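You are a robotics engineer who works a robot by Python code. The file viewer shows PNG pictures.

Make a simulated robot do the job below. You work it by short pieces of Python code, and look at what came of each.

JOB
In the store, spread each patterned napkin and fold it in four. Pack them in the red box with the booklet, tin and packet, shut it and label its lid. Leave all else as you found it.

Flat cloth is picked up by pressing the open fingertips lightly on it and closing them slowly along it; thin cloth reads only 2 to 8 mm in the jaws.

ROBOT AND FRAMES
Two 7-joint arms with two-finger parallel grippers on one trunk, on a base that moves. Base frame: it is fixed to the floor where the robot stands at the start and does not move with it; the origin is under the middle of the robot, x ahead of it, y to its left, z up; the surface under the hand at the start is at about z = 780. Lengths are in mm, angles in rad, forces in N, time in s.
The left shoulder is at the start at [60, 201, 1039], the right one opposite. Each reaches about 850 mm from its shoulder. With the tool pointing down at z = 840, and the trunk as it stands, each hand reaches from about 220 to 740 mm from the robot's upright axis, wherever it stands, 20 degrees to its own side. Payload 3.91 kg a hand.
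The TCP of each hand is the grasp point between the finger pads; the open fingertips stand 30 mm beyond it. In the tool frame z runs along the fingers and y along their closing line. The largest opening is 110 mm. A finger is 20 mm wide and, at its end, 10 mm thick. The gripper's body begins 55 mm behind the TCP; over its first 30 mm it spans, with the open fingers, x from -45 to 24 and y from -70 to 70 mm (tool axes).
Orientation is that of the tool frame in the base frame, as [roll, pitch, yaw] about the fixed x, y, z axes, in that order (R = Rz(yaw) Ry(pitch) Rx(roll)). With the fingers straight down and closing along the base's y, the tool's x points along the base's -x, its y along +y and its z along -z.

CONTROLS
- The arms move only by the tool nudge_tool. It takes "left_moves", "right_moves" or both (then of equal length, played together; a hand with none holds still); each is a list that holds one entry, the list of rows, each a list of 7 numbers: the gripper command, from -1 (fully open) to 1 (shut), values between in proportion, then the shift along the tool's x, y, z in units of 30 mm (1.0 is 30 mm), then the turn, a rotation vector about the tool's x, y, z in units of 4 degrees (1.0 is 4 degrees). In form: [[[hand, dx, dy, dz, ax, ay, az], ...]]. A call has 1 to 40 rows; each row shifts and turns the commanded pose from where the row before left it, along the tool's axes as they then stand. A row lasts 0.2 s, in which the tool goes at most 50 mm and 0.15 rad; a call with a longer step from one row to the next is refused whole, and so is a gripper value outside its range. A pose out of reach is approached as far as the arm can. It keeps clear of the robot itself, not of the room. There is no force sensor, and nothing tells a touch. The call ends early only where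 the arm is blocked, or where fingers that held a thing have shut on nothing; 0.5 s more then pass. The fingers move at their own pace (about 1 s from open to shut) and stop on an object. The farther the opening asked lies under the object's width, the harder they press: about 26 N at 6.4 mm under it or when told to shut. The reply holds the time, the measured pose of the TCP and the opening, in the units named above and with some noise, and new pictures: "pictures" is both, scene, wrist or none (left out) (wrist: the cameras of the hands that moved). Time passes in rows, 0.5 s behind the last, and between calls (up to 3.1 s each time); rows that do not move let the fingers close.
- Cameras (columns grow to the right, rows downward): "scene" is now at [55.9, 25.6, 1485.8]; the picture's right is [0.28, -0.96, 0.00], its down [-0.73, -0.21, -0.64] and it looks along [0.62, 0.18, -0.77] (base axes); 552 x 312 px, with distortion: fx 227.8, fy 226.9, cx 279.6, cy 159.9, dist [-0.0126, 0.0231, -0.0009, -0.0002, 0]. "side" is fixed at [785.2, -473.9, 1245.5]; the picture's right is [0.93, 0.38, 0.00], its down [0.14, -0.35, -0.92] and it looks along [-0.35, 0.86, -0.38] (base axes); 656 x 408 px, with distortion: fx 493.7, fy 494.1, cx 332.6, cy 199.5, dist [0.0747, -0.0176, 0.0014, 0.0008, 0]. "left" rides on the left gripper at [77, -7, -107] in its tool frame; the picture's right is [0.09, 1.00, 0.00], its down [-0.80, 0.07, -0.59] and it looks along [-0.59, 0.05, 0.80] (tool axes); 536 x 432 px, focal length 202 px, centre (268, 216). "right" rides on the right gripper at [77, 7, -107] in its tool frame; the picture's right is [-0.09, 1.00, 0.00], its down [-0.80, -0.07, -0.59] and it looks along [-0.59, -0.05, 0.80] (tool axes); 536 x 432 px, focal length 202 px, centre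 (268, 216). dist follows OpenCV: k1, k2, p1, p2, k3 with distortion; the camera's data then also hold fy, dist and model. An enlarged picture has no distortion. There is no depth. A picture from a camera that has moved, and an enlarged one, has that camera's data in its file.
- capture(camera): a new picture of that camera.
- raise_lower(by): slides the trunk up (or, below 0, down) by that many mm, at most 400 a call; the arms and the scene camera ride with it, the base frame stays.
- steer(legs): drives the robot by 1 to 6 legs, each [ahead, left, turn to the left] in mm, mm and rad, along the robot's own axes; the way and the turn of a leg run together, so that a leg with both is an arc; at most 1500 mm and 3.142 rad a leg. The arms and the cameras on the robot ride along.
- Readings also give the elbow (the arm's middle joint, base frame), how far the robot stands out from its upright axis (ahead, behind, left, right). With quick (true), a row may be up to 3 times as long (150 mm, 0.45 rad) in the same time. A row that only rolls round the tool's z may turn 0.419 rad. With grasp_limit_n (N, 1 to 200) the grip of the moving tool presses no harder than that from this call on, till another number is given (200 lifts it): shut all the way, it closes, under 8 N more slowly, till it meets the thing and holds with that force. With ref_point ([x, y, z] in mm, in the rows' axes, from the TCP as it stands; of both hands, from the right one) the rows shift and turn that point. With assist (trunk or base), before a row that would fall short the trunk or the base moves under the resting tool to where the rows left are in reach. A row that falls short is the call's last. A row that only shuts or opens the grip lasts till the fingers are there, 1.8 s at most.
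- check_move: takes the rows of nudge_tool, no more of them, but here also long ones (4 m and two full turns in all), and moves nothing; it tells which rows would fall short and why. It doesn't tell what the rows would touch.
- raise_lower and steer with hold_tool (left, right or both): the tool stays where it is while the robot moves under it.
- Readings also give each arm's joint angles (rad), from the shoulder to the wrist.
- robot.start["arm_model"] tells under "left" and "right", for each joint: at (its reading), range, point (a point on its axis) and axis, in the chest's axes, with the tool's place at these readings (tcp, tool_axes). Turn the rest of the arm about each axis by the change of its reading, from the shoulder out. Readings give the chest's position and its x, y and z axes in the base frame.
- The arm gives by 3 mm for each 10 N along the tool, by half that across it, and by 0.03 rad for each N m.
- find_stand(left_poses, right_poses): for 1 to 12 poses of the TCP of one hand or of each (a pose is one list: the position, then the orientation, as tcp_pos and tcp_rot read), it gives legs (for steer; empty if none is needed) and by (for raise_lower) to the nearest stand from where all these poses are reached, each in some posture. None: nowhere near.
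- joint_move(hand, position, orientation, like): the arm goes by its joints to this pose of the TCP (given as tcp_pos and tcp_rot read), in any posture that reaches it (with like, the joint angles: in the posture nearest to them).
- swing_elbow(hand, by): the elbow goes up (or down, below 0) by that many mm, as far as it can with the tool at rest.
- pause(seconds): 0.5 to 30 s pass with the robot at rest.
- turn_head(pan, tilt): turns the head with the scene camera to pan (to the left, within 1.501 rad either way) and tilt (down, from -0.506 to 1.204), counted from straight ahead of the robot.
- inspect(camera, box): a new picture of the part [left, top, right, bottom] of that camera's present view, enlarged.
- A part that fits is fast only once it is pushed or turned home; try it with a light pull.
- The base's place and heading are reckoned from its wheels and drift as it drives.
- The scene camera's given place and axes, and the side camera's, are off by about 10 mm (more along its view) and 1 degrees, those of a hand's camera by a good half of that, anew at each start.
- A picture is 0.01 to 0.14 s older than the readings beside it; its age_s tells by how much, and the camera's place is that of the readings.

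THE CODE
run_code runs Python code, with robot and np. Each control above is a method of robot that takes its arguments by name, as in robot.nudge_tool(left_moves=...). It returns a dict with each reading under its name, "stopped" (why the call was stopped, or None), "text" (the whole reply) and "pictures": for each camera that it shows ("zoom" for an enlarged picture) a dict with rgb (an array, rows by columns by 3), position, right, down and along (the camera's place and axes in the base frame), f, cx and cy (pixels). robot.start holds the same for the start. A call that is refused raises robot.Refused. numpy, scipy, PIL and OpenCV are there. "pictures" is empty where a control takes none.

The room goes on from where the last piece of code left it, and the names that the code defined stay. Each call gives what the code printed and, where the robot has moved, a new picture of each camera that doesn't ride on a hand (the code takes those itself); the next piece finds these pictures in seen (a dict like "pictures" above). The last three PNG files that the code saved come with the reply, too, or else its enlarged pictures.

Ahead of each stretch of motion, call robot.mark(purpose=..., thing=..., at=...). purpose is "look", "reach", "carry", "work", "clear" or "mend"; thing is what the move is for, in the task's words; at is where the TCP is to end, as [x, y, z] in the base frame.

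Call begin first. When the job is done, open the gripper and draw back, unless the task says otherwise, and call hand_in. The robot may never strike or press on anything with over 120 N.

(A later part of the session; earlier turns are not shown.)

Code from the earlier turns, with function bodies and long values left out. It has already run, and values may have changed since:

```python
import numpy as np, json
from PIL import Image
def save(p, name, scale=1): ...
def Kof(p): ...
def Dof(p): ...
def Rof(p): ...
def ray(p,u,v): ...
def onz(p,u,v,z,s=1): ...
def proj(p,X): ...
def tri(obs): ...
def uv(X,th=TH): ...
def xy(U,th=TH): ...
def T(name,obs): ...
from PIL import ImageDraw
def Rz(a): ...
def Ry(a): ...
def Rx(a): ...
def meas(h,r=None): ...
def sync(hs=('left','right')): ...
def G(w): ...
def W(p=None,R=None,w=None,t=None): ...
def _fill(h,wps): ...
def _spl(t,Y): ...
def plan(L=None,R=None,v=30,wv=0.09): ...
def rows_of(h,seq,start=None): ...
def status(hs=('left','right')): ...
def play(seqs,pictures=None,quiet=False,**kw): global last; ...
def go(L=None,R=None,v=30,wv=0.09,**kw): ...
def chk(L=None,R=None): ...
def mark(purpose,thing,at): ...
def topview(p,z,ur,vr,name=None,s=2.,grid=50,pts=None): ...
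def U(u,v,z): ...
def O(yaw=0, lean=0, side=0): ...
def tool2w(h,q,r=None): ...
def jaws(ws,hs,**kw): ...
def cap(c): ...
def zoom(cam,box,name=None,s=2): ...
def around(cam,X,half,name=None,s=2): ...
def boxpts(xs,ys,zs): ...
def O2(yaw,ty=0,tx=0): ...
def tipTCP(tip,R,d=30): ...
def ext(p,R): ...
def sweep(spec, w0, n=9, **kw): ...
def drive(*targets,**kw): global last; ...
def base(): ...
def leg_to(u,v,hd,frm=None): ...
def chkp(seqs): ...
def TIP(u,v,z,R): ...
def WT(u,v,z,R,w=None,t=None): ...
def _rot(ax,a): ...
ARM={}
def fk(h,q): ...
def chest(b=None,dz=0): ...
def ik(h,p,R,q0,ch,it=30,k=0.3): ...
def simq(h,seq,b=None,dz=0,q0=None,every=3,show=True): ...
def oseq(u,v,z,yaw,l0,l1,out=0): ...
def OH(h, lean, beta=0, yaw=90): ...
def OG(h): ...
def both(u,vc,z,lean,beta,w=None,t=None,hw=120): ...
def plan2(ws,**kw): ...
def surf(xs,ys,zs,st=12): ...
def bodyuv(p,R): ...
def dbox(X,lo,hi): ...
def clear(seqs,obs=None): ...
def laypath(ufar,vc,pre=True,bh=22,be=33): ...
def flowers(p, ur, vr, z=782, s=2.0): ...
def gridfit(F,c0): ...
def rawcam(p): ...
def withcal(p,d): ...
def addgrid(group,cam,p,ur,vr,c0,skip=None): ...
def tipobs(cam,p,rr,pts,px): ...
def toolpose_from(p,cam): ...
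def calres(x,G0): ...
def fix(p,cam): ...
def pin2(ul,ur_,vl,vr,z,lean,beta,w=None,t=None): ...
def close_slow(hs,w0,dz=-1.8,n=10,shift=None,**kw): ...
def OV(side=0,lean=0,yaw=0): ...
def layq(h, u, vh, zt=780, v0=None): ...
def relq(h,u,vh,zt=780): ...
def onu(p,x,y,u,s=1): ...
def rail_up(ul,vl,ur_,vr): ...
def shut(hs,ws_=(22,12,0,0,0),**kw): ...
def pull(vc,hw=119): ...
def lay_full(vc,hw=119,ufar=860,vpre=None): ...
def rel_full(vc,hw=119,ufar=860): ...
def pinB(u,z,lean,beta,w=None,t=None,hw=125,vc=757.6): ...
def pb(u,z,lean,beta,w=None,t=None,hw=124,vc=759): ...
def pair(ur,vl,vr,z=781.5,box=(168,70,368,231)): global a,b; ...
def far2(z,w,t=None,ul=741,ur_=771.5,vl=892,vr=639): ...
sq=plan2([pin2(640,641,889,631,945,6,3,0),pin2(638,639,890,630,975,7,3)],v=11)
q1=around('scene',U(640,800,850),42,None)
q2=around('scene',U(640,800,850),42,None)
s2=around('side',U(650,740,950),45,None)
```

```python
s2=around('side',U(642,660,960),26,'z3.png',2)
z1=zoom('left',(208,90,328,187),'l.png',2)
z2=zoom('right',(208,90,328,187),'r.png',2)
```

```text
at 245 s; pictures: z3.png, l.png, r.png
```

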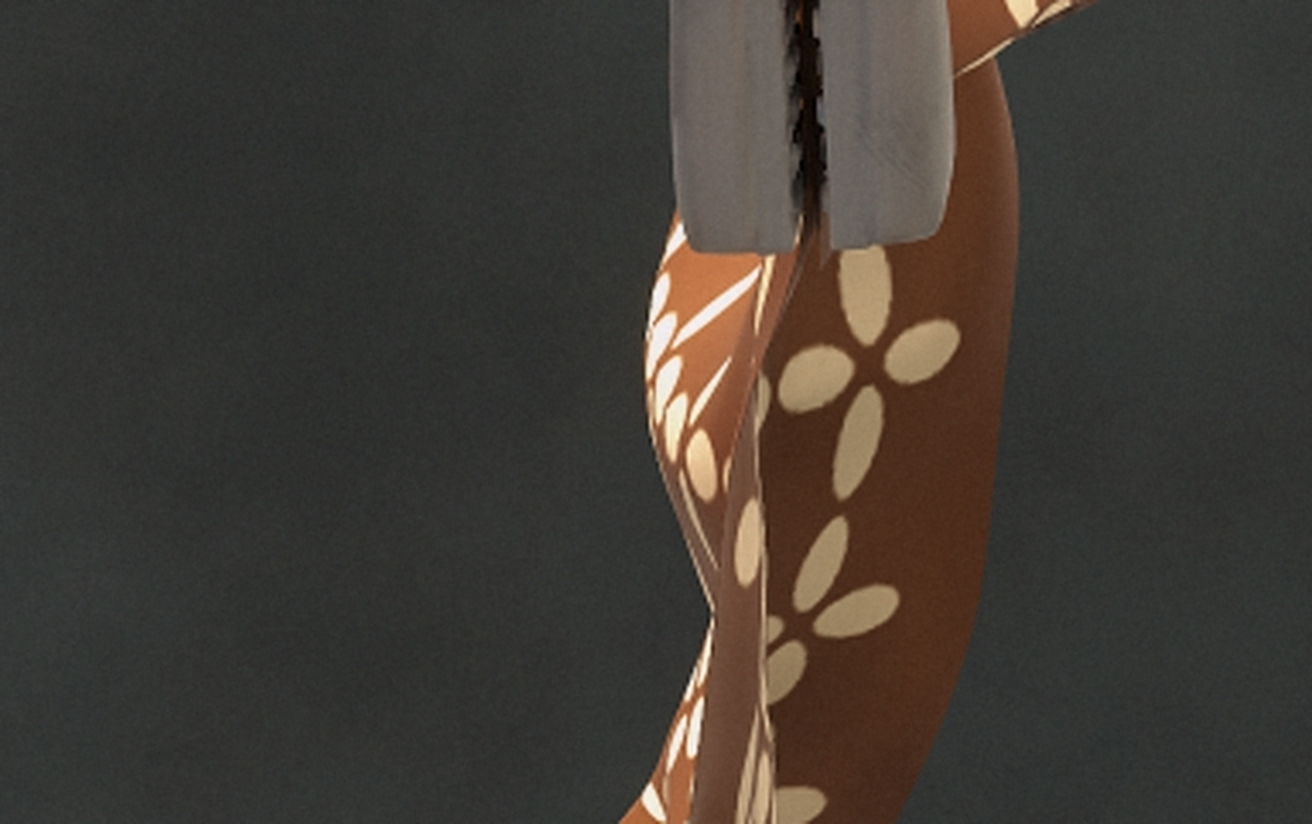

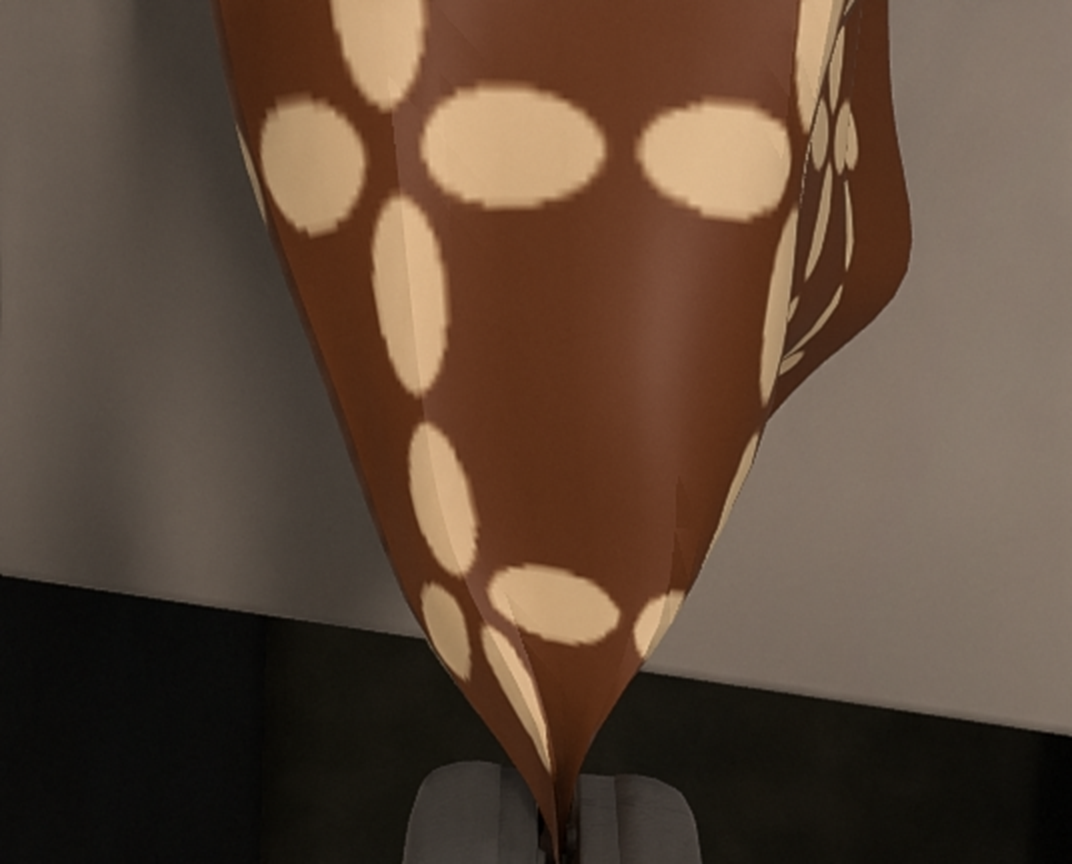

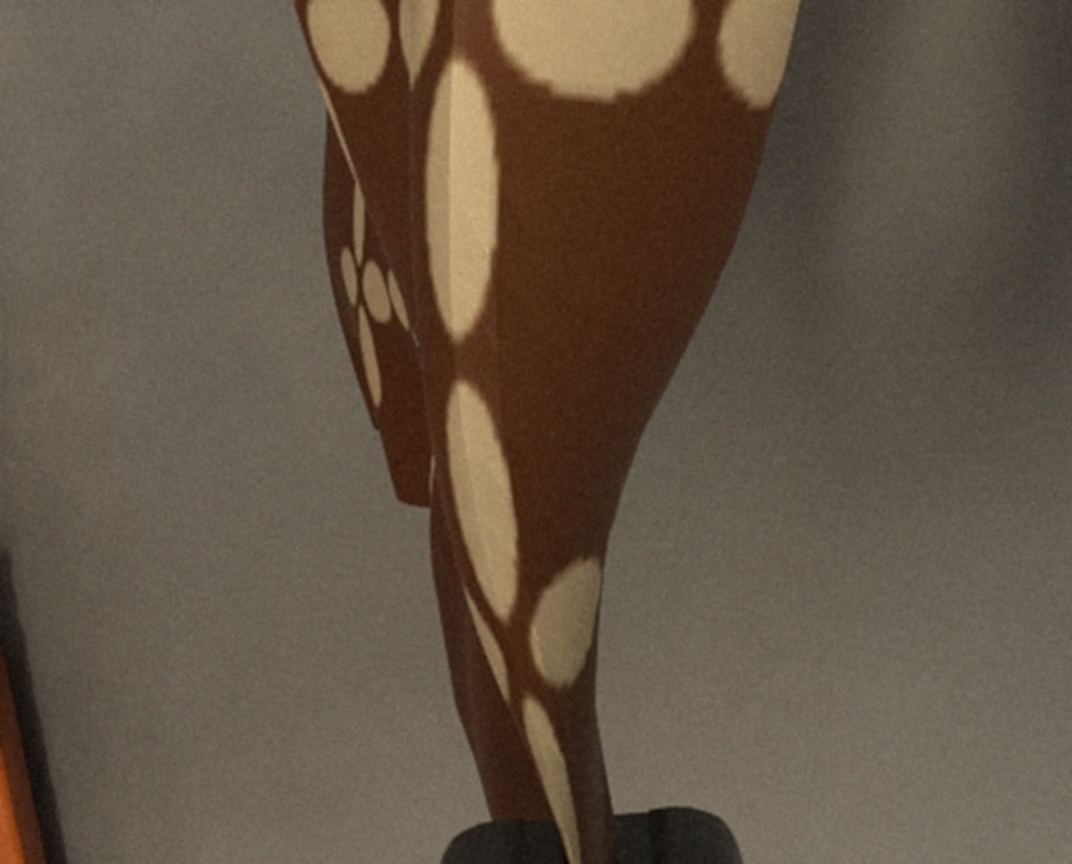

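```python
names=['P0','P1','P2','P3','P4','P5','P6','P7','P8','P9','P10','P11','P12','P13','P14']
ims=[]
for n in names:
    im=Image.fromarray(np.array(globals()[n]['rgb']).astype(np.uint8)).resize((552,312)); ImageDraw.Draw(im).text((5,5),n,fill=(0,255,0)); ims.append(np.array(im))
Image.fromarray(np.vstack([np.hstack(ims[i:i+3]) for i in range(0,15,3)])).save('m.png')
```

```text
at 245 s; pictures: m.png
```

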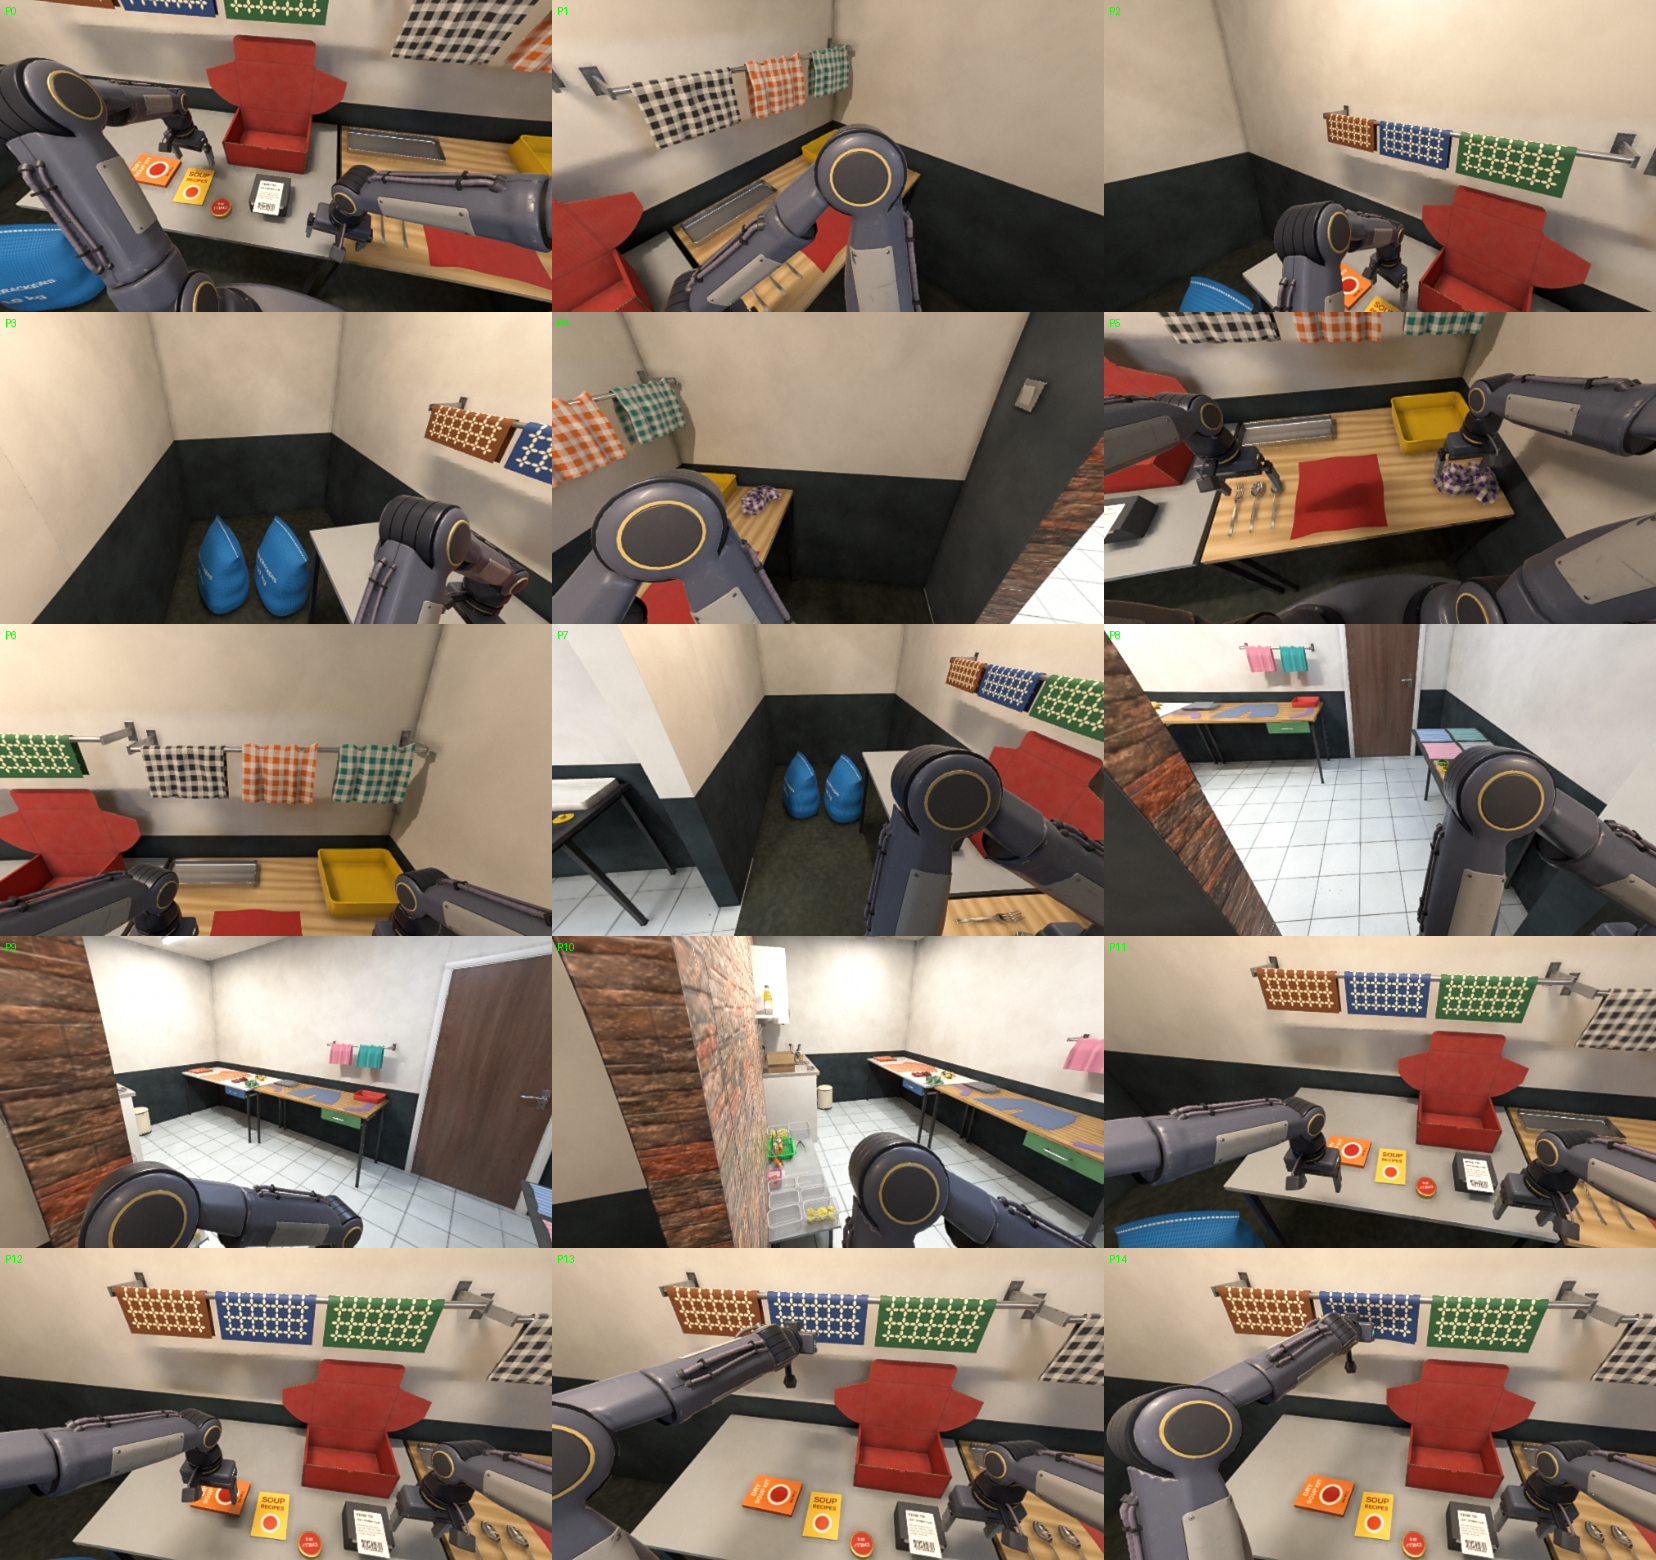

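```python
def pv(u,vc,z,lean,beta,w=None,t=None,hw=130): return both(u,vc,z,lean,beta,w,t,hw)
up=[pv(630,740,1080,18,3,0),pv(620,680,1250,45,4),pv(660,620,1450,75,5),pv(735,600,1558,95,5),pv(800,600,1568,98,5)]
dn=[pv(800,600,1500,90,5),pv(762,600,1440,80,5),pv(726,600,1385,72,5),pv(722,600,1335,66,5)]
sq=plan2(up+dn,v=45,wv=0.13); chkp(sq); clear(sq)
for h in sq: simq(h,sq[h],every=4)
```

```text
24 rows: every row is in reach
  left clearance {}
  right clearance {}
  left 0 [0.09, 0.32, -0.02, 1.59, -0.31, 1.06, 1.57] err 0 margin 0.95 elbow [ 306.  907. 1336.]
  left 4 [-0.1, -0.01, 0.05, 1.61, -0.36, 1.07, 1.71] err 0 margin 0.94 elbow [ 198.  905. 1356.]
  left 8 [-0.28, -0.12, 0.17, 1.51, -0.58, 0.98, 1.94] err 0 margin 1.02 elbow [ 160.  914. 1350.]
  left 12 [-0.44, 0.01, 0.22, 1.22, -0.89, 0.87, 2.09] err 0 margin 0.91 elbow [ 203.  903. 1356.]
  left 16 [-0.47, 0.4, 0.13, 0.69, -0.95, 0.58, 1.97] err 0 margin 0.66 elbow [ 317.  840. 1351.]
  left 20 [-0.41, 0.24, 0.14, 1.08, -0.93, 0.66, 2.11] err 0 margin 0.89 elbow [ 274.  870. 1358.]
  left 23 [-0.36, 0.12, 0.16, 1.39, -0.85, 0.75, 2.17] err 0 margin 0.83 elbow [ 238.  890. 1359.]
  right 0 [-0.81, 0.73, -0.33, 1.39, -0.13, 1.07, 2.16] err 0 margin 0.84 elbow [ 353.  453. 1331.]
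  right 4 [-0.59, 0.36, 0.21, 1.46, -0.68, 1.19, 2.45] err 0 margin 0.55 elbow [ 296.  339. 1359.]
  right 8 [-0.6, 0.12, 0.26, 1.43, -0.9, 1.14, 2.41] err 0 margin 0.60 elbow [ 232.  293. 1362.]
  right 12 [-0.58, 0.12, 0.25, 1.19, -1.07, 0.95, 2.26] err 0 margin 0.74 elbow [ 230.  291. 1361.]
  right 16 [-0.52, 0.44, 0.14, 0.66, -1.03, 0.61, 2.03] err 0 margin 0.63 elbow [ 322.  347. 1350.]
  right 20 [-0.46, 0.28, 0.15, 1.06, -1.01, 0.7, 2.18] err 0 margin 0.82 elbow [ 282.  314. 1358.]
  right 23 [-0.42, 0.17, 0.17, 1.37, -0.92, 0.78, 2.25] err 0 margin 0.75 elbow [ 248.  292. 1359.]
at 245 s; pictures: scene, side
```

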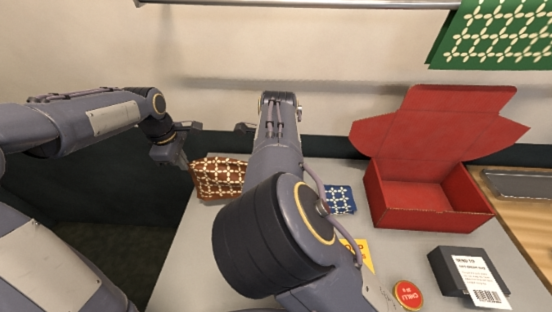

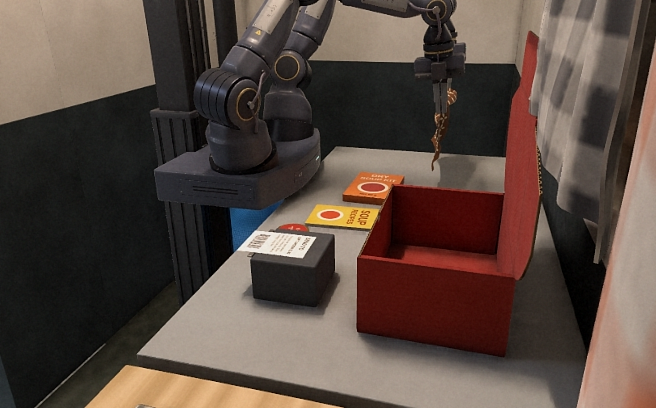

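```python
mark('mend','brown patterned napkin',TIP(800,730,1568,OH('left',98,5)))
sq=plan2(up,v=34,wv=0.12)
play(sq)
last=robot.turn_head(pan=0.02,tilt=0.15)
zs=around('scene',U(800,600,1460),80,'z1.png',2)
```

```text
rows 20 t 251.0
left uvz [ 772.   730.8 1562.9] err [ 1.6 -1.8 -0.9] rot err 0.2 w 2.0 elbow [ 347.  846. 1337.] q [-0.307, 0.475, 0.492, 0.618, -1.21, 0.627, 2.005]
right uvz [ 772.5  466.4 1562.2] err [ 2.1 -1.  -1.6] rot err 0.2 w 2.0 elbow [ 317.  400. 1354.] q [-0.792, 0.532, -0.621, 0.588, -0.283, 0.489, 1.751]
at 253 s; pictures: scene, side, z1.png
```

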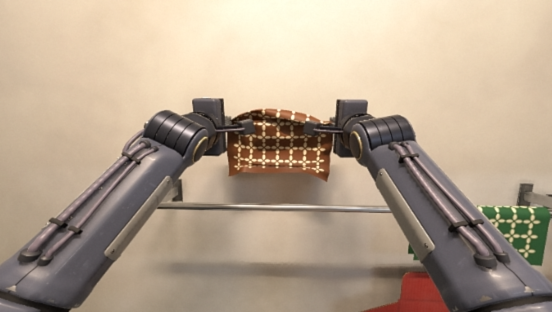

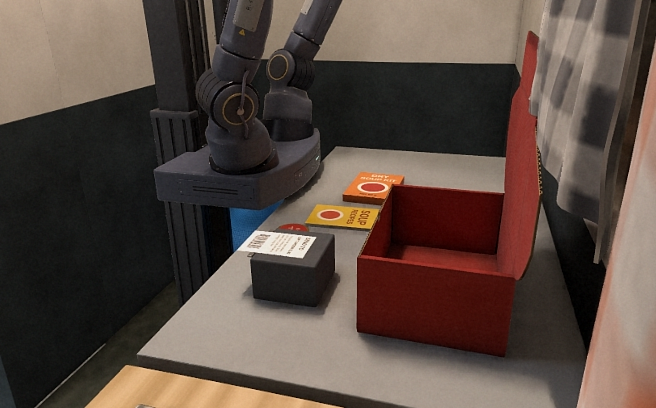

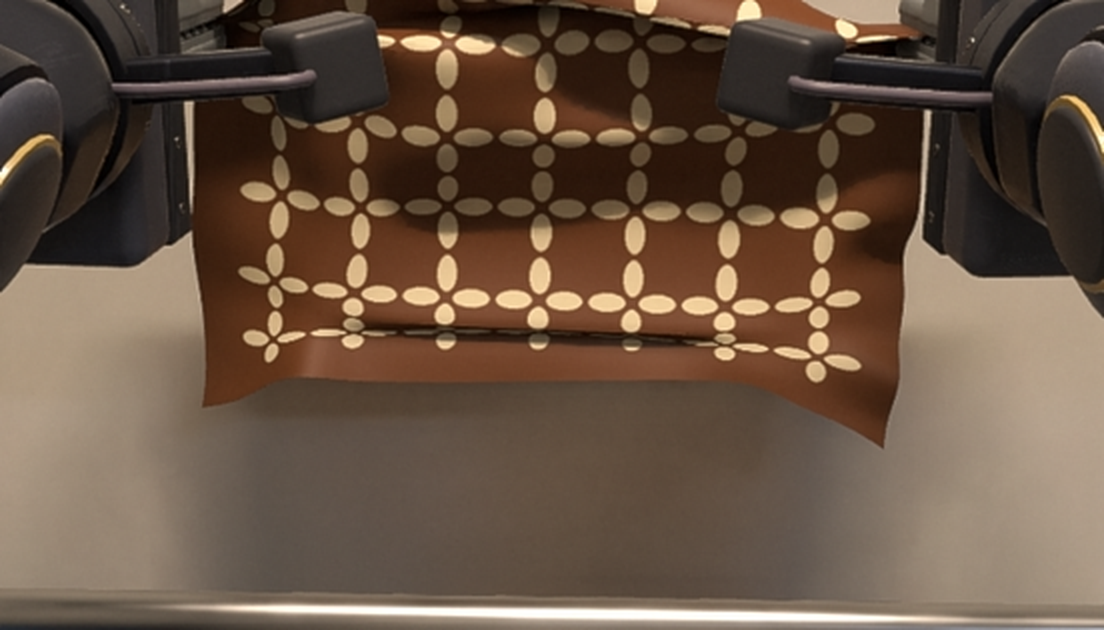

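```python
mark('mend','brown patterned napkin',TIP(722,730,1348,OH('left',68,5)))
dn=[pv(798,600,1495,90,5,0),pv(770,600,1432,80,5),pv(732,600,1388,73,5),pv(722,600,1348,68,5)]
sq=plan2(dn,v=22); clear(sq)
if 'every row' in chkp(sq): play(sq)
zs=around('scene',U(750,600,1320),80,'z1.png',2)
a=cap('left'); b=cap('right'); save(a,'l.png',2); save(b,'r.png',2)
```

```text
left clearance {}
  right clearance {}
11 rows: every row is in reach
rows 11 t 256.3
left uvz [ 695.   731.8 1358.5] err [ 0.7 -0.8 -0.7] rot err 0.1 w 2.0 elbow [ 242.  899. 1355.] q [-0.093, 0.126, 0.483, 1.379, -0.949, 0.766, 2.222]
right uvz [ 695.1  466.9 1358.6] err [ 0.8 -0.5 -0.6] rot err 0.2 w 2.0 elbow [ 218.  340. 1373.] q [-1.281, 0.223, -0.89, 1.361, -0.583, 0.641, 2.059]
at 256 s; pictures: scene, side, z1.png, l.png, r.png
```

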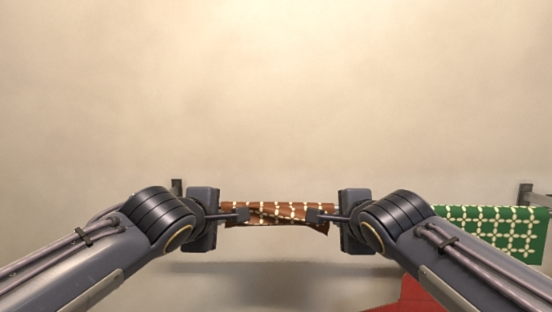

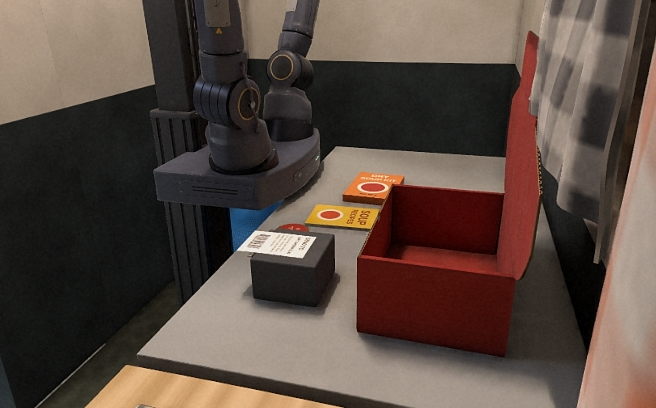

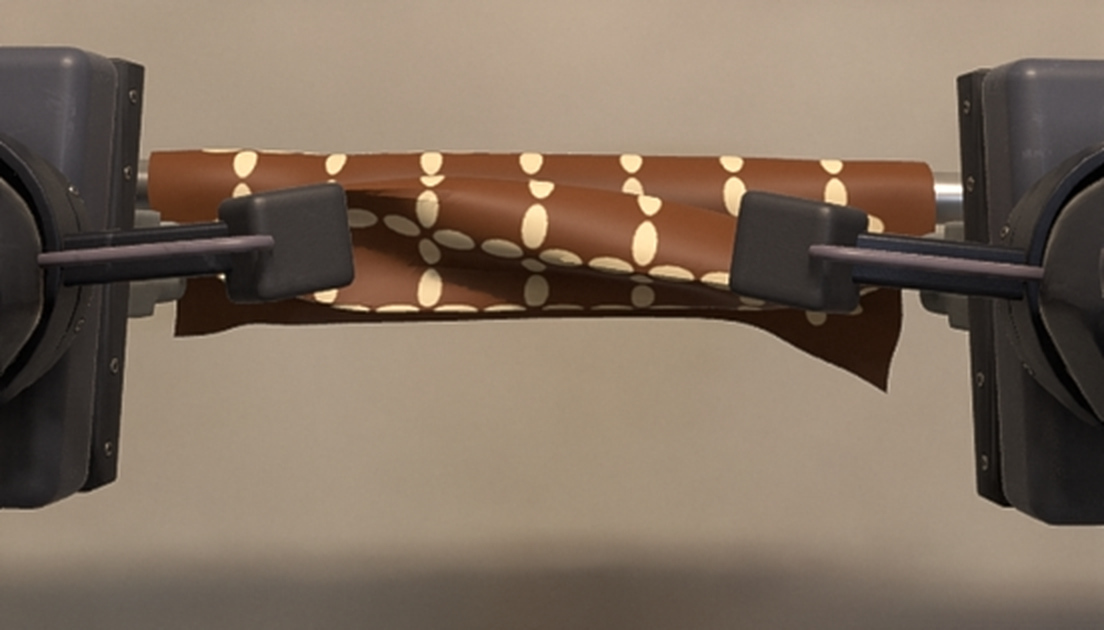

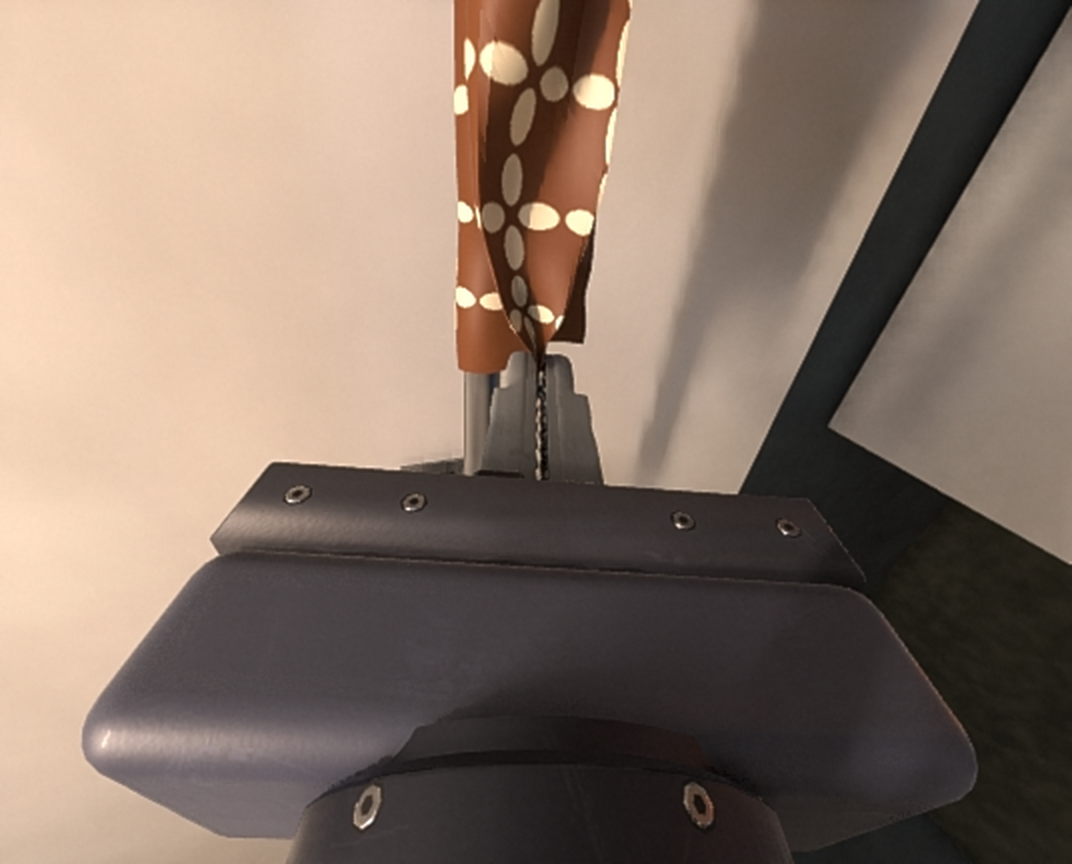

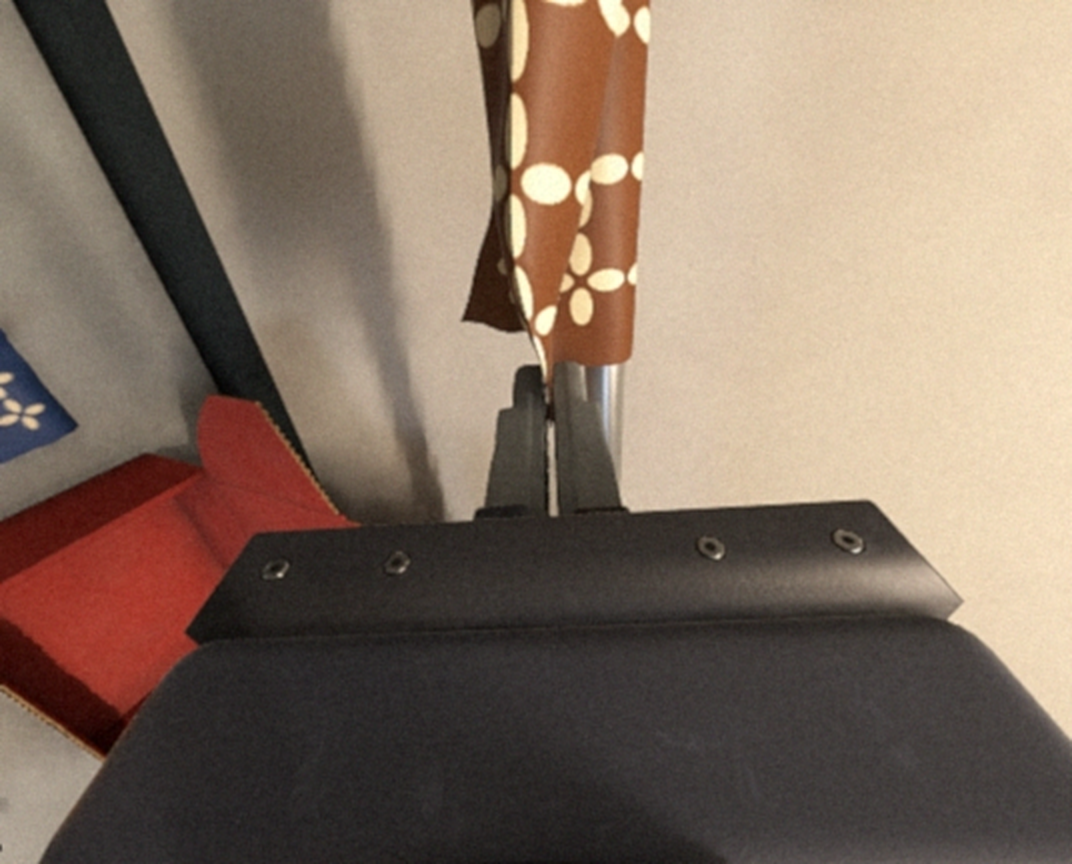

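```python
mark('mend','brown patterned napkin',TIP(738,730,1378,OH('left',70,5)))
sq=plan2([pv(728,600,1366,69,5,0),pv(738,600,1379,70,5,0,t=2)],v=12); clear(sq); play(sq,quiet=True)
zs=around('scene',U(750,600,1330),80,'z1.png',2)
```

```text
left clearance {}
  right clearance {}
at 258 s; pictures: scene, side, z1.png
```

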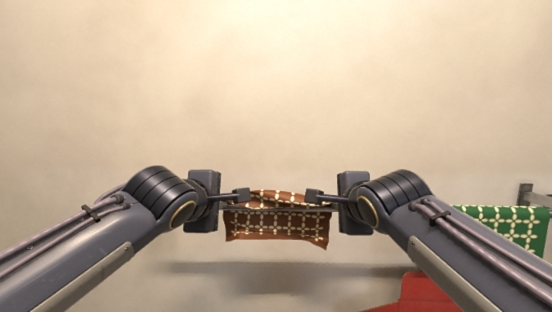

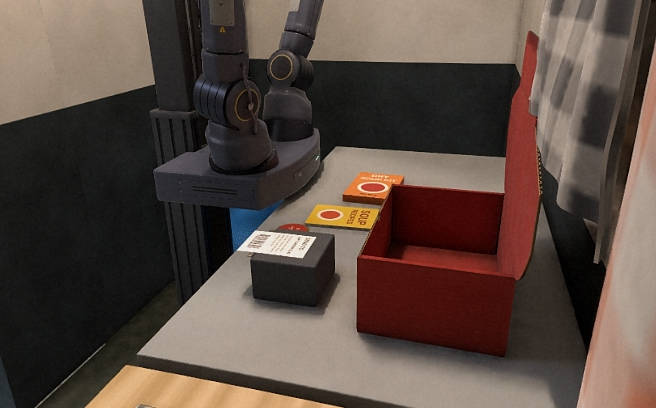

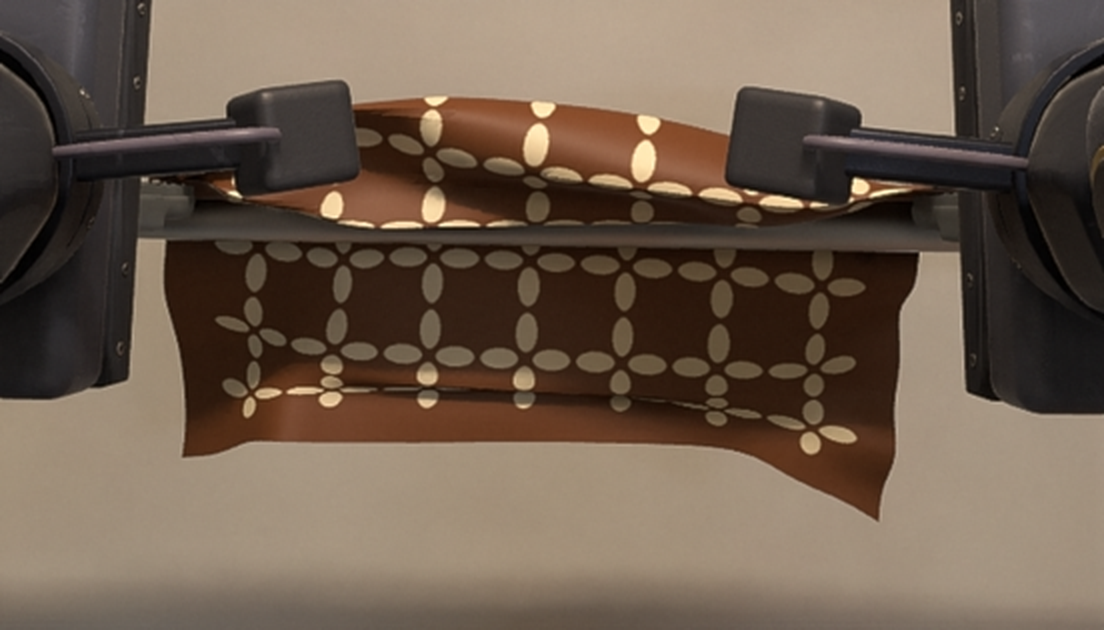

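```python
mark('mend','brown patterned napkin',TIP(680,760,1270,OH('left',88,22)))
sq=plan2([pv(731,600,1367,70,5,0,t=1),pv(727,600,1360,70,5,60,t=3),pv(716,600,1348,70,8,66,hw=162,t=2.5),pv(685,600,1275,88,22,45,hw=150)],v=24); clear(sq)
if 'every row' in chkp(sq): play(sq)
zs=around('scene',U(750,600,1300),80,'z1.png',2)
a=cap('left'); b=cap('right'); save(a,'l.png',2); save(b,'r.png',2)
```

```text
left clearance {}
  right clearance {}
11 rows: every row is in reach
rows 11 t 263.4
left uvz [ 657.8  760.3 1276.1] err [ 0.6 -0.9  0.1] rot err 0.2 w 44.8 elbow [ 190.  976. 1319.] q [-1.438, -0.243, -1.108, 1.95, 0.253, -0.117, 0.792]
right uvz [ 657.9  438.6 1275.9] err [ 0.7 -0.1 -0.1] rot err 0.2 w 44.8 elbow [ 176.  279. 1359.] q [0.457, -0.07, 0.649, 1.955, -0.791, -0.246, 2.049]
at 263 s; pictures: scene, side, z1.png, l.png, r.png
```

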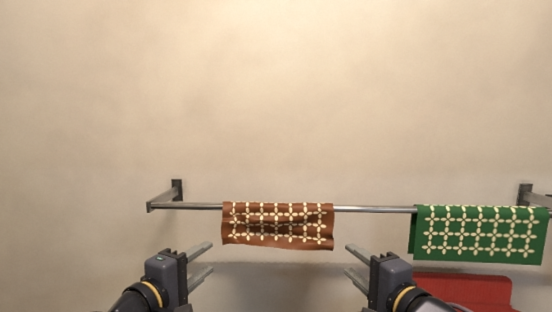

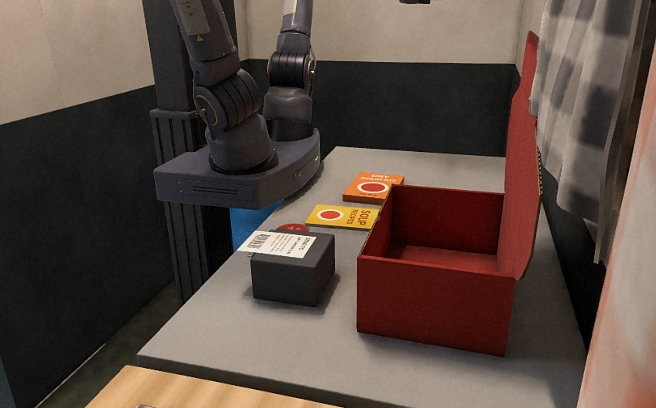

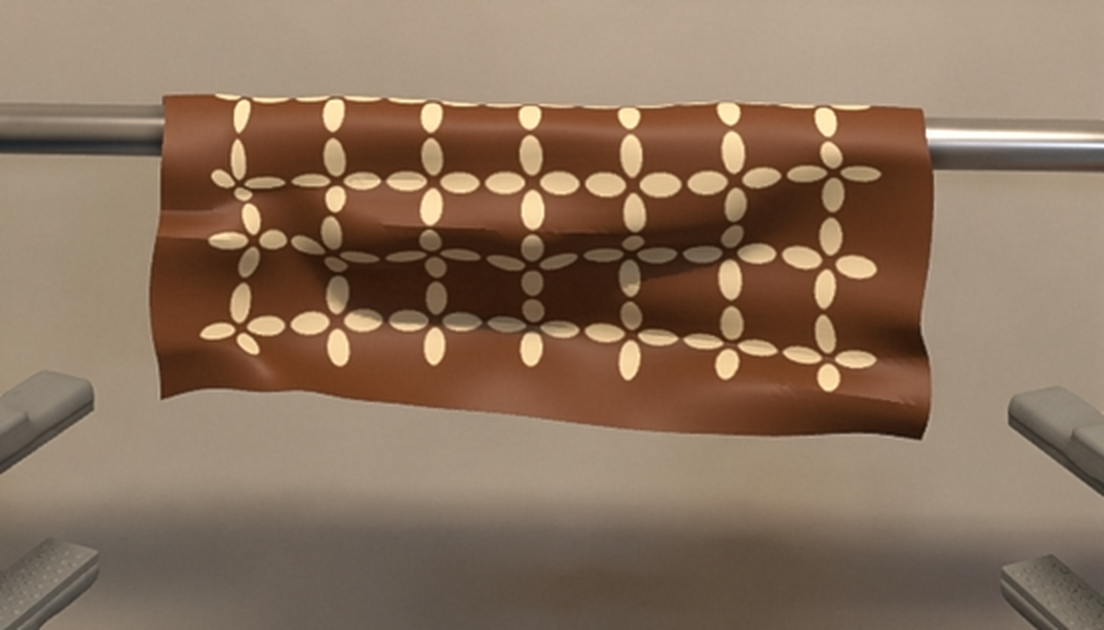

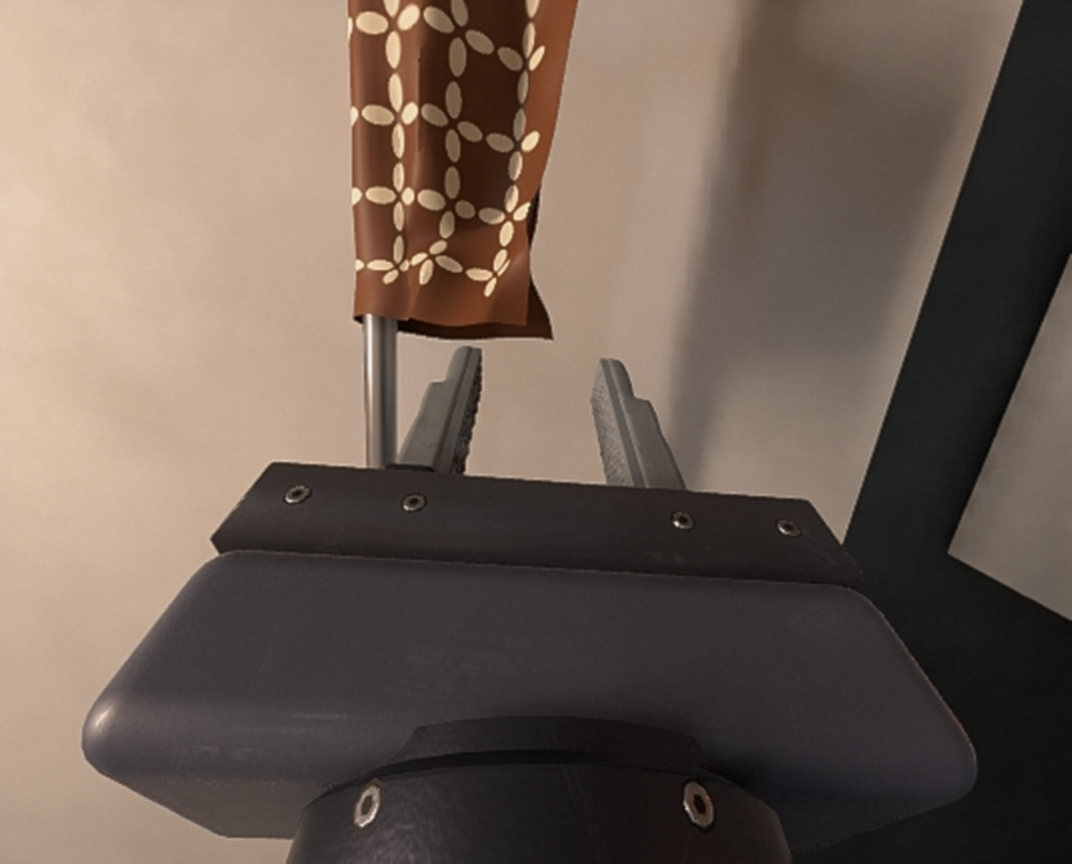

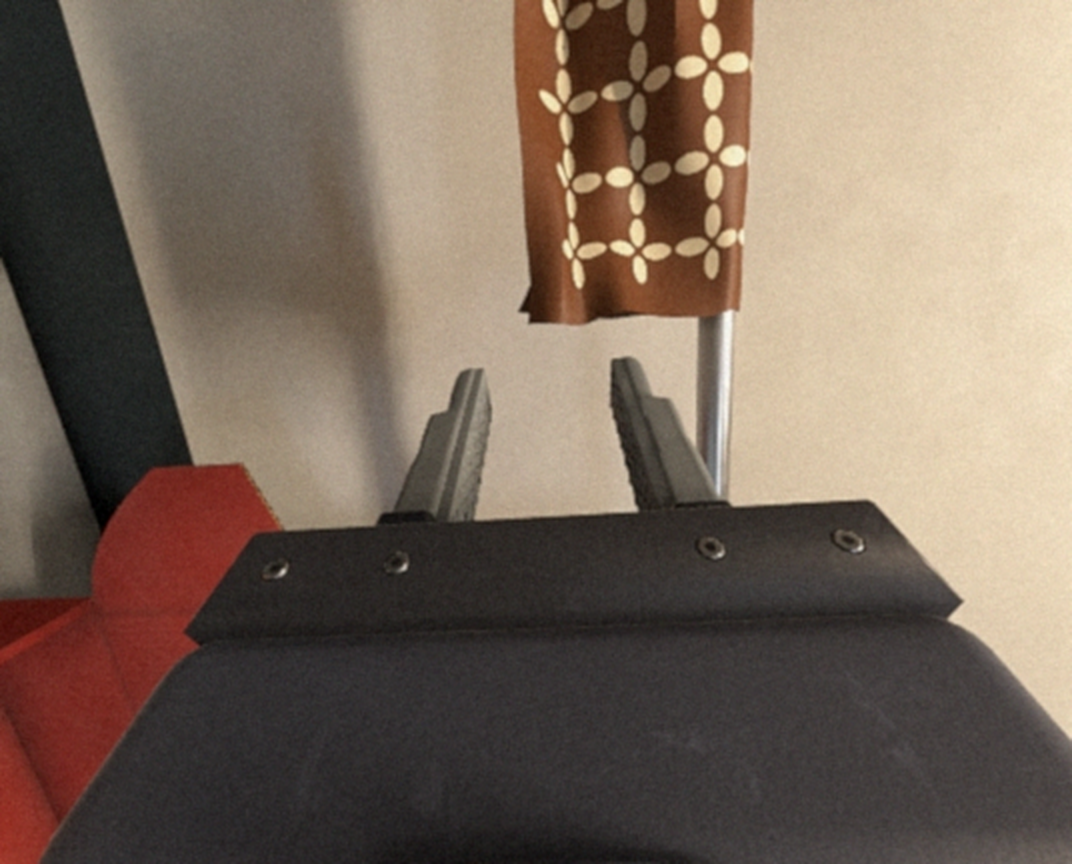

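```python
T('hem L corner',[(zs,161,398,2),(a,527,324,2)])
T('hem R corner',[(zs,922,438,2),(b,530,322,2)])
T('f7 c1',[(zs,240,328,2),(a,497,274,2)])
T('f7 c2',[(zs,337,321,2),(a,508,217,2)])
T('f7 c3',[(zs,435,322,2),(a,517,146,2)])
T('f7 c7',[(zs,827,358,2),(b,576,251,2)])
T('f7 c6',[(zs,728,344,2),(b,571,184,2)])
T('f7 c5',[(zs,630,333,2),(b,564,104,2)])
def upw(u,z,lean,w=None,t=None,vl=655,vr=545,bl=34,br=10):
    return {'left':WT(u,vl,z,OH('left',lean,bl),w,t),'right':WT(u,vr,z,OH('right',lean,br),w,t)}
ws=[upw(705,1222,122,55,vl=700,vr=515,bl=34,br=24),upw(745,1212,155,70,vl=665,vr=540,br=15),upw(760,1222,175,74)]
sq=plan2(ws+[upw(760,1310,175,74)],v=30,wv=0.12); chkp(sq); clear(sq)
for h in sq: simq(h,sq[h],every=4)
```

```text
hem L corner [ 640.2  808.7 1280. ] uv [ 727.6  731.  1280. ] [1.5, 1.5]
hem R corner [ 674.3  555.8 1265.5] uv [ 732.9  475.9 1265.5] [0.8, 0.8]
f7 c1 [ 659.7  787.3 1296.6] uv [ 744.5  707.6 1296.6] [1.5, 1.5]
f7 c2 [ 676.9  758.3 1292.8] uv [ 758.4  676.8 1292.8] [0.8, 0.8]
f7 c3 [ 684.7  724.6 1290.6] uv [ 762.3  642.4 1290.6] [0.8, 0.8]
f7 c7 [ 679.8  587.8 1289.4] uv [ 742.   507.  1289.4] [0.6, 0.6]
f7 c6 [ 687.   621.2 1288.8] uv [ 752.9  539.5 1288.8] [0.0, 0.0]
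f7 c5 [ 688.9  656.7 1288.5] uv [ 758.8  574.4 1288.5] [1.3, 1.3]
18 rows: left hand would fall short: row 10, 11, 12, 13, 14, 15, 16, 17, 18 (row 10: joint 1, 2 at its end (1 is at the shoulder); short by 12.0 mm and 0.105 rad; another posture of the arm reaches the last pose; with assist the robot looks for a place from which the rows are in reach)
  left clearance {}
  right clearance {}
  left 0 [-1.5, -0.25, -1.19, 1.97, -0.1, -0.16, 1.11] err 0 margin 0.69 elbow [ 194.  977. 1319.]
  left 4 [-2.11, -1.29, -1.36, 2.04, -0.0, -0.37, -0.25] err 0 margin 0.14 elbow [ 367. 1080. 1032.]
  left 8 [-2.33, -1.86, -1.19, 1.79, -0.11, 0.07, -0.94] err 0 margin -0.40 elbow [424. 973. 868.]
  left 12 [-2.75, -2.12, -0.67, 1.33, -0.57, 0.78, -1.1] err 0 margin -0.65 elbow [466. 830. 837.]
  left 16 [-2.86, -1.92, -0.63, 1.14, -0.48, 0.86, -1.2] err 0 margin -0.61 elbow [504. 828. 901.]
  left 17 [-2.88, -1.88, -0.63, 1.13, -0.48, 0.84, -1.18] err 0 margin -0.63 elbow [510. 830. 913.]
  right 0 [-0.06, -0.03, 0.17, 1.97, -0.55, -0.27, 1.77] err 0 margin 0.68 elbow [ 184.  268. 1356.]
  right 4 [-0.14, 0.36, 0.06, 2.09, -0.4, -1.16, 1.29] err 0 margin 0.56 elbow [ 313.  290. 1342.]
  right 8 [-0.14, 0.77, 0.05, 1.83, -0.49, -1.7, 1.09] err 0 margin 0.31 elbow [ 429.  330. 1278.]
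  right 12 [-0.15, 1.12, 0.04, 1.29, -0.59, -1.97, 1.03] err 0 margin 0.03 elbow [ 497.  375. 1193.]
  right 16 [-0.2, 1.09, 0.05, 1.09, -0.57, -1.9, 1.08] err 0 margin 0.11 elbow [ 491.  384. 1205.]
  right 17 [-0.21, 1.06, 0.05, 1.08, -0.56, -1.86, 1.09] err 0 margin 0.15 elbow [ 485.  384. 1214.]
at 263 s; pictures: scene, side
```

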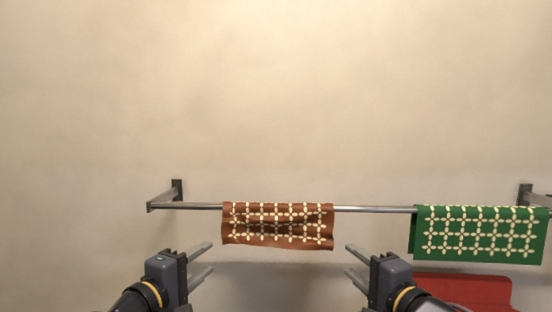

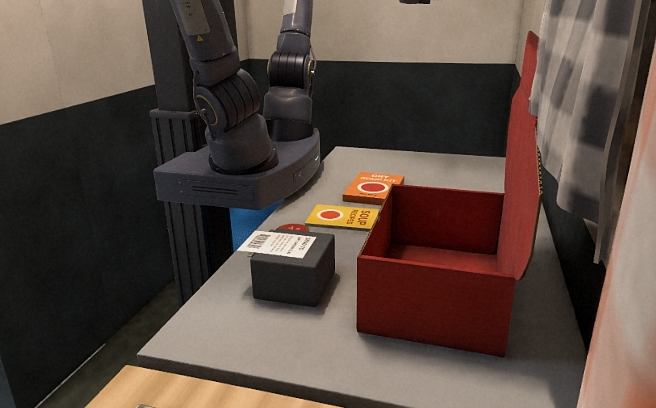

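```python
print(ARM['left']['rng'].round(2).tolist())
def upw(u,z,lean,w=None,t=None,vl=655,vr=545,bl=26,br=20):
    return {'left':WT(u,vl,z,OH('left',lean,bl),w,t),'right':WT(u,vr,z,OH('right',lean,br),w,t)}
cands={'A':[upw(700,1235,115,55,vl=720,vr=490,bl=8,br=18),upw(738,1215,145,70,vl=675,vr=530,bl=16),upw(755,1225,160,74)],
 'B':[upw(735,1215,100,55,vl=720,vr=490,bl=15,br=20),upw(755,1210,135,70,vl=675,vr=530,bl=18),upw(755,1225,160,74)],
 'C':[upw(700,1222,122,55,vl=700,vr=515,bl=24,br=22),upw(755,1225,160,74)]}
for k,ws in cands.items():
    print(k); sq=plan2(ws+[upw(755,1320,160,74),upw(775,1270,160,0)],v=30,wv=0.12); chkp(sq); simq('left',sq['left'],every=5)
```

```text
[[-2.25, 2.25], [-1.47, 2.06], [-2.57, 2.57], [0.03, 2.65], [-2.86, 2.86], [-2.01, 2.01], [-3.0, 3.0]]
A
18 rows: left hand would fall short: row 5, 6, 7, 8, 9, 10, 14, 15, 16 (row 5: joint 1 at its end (1 is at the shoulder); short by 9.0 mm and 0.052 rad; another posture of the arm reaches the last pose; with assist the robot looks for a place from which the rows are in reach)
  left 0 [-1.36, -0.18, -1.09, 1.98, -0.25, -0.21, 1.33] err 0 margin 0.67 elbow [ 187.  955. 1332.]
  left 5 [-0.13, 0.43, 0.05, 2.11, -0.19, -1.43, 1.17] err 0 margin 0.54 elbow [ 339.  874. 1334.]
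  left 10 [-0.06, 0.87, 0.01, 1.6, -0.67, -1.8, 1.11] err 0 margin 0.21 elbow [ 457.  847. 1249.]
  left 15 [-0.09, 0.75, 0.03, 1.43, -0.74, -1.61, 1.21] err 0 margin 0.39 elbow [ 429.  851. 1278.]
  left 17 [-0.06, 0.88, 0.02, 1.36, -0.76, -1.68, 1.2] err 0 margin 0.32 elbow [ 459.  845. 1246.]
B
18 rows: left hand would fall short: row 5, 6, 7, 8, 9, 12, 13, 14, 15, 16 (row 5: joint 1 at its end (1 is at the shoulder); short by 14.0 mm and 0.105 rad; another posture of the arm reaches the last pose; with assist the robot looks for a place from which the rows are in reach)
  left 0 [-1.6, -0.2, -1.31, 1.98, -0.09, -0.22, 1.13] err 0 margin 0.65 elbow [ 201.  965. 1326.]
  left 5 [-2.56, -2.04, -0.93, 1.98, 0.13, -0.72, -1.26] err 0 margin -0.57 elbow [452. 888. 839.]
  left 10 [-2.61, -2.13, -0.94, 1.57, -0.06, 0.3, -1.41] err 0 margin -0.66 elbow [447. 860. 821.]
  left 15 [-2.81, -1.95, -0.75, 1.43, -0.4, 0.35, -1.08] err 0 margin -0.55 elbow [495. 840. 886.]
  left 17 [-2.81, -2.05, -0.7, 1.36, -0.42, 0.49, -1.15] err 0 margin -0.58 elbow [483. 824. 860.]
C
17 rows: left hand would fall short: row 8, 9, 10, 11, 12, 13, 14, 15 (row 8: joint 1, 2 at its end (1 is at the shoulder); short by 16.0 mm and 0.122 rad; another posture of the arm reaches the last pose; with assist the robot looks for a place from which the rows are in reach)
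  left 0 [-1.48, -0.23, -1.18, 1.98, -0.14, -0.18, 1.17] err 0 margin 0.68 elbow [ 192.  971. 1322.]
  left 5 [-0.03, 0.44, 0.01, 2.06, -0.57, -1.4, 1.31] err 0 margin 0.59 elbow [ 342.  887. 1328.]
  left 10 [-0.04, 0.91, 0.01, 1.47, -0.78, -1.8, 1.12] err 0 margin 0.21 elbow [ 466.  847. 1237.]
  left 15 [-0.08, 0.82, 0.02, 1.4, -0.75, -1.65, 1.2] err 0 margin 0.36 elbow [ 444.  848. 1263.]
  left 16 [-0.06, 0.88, 0.02, 1.36, -0.76, -1.68, 1.2] err 0 margin 0.32 elbow [ 459.  845. 1246.]
at 263 s; pictures: scene, side
```

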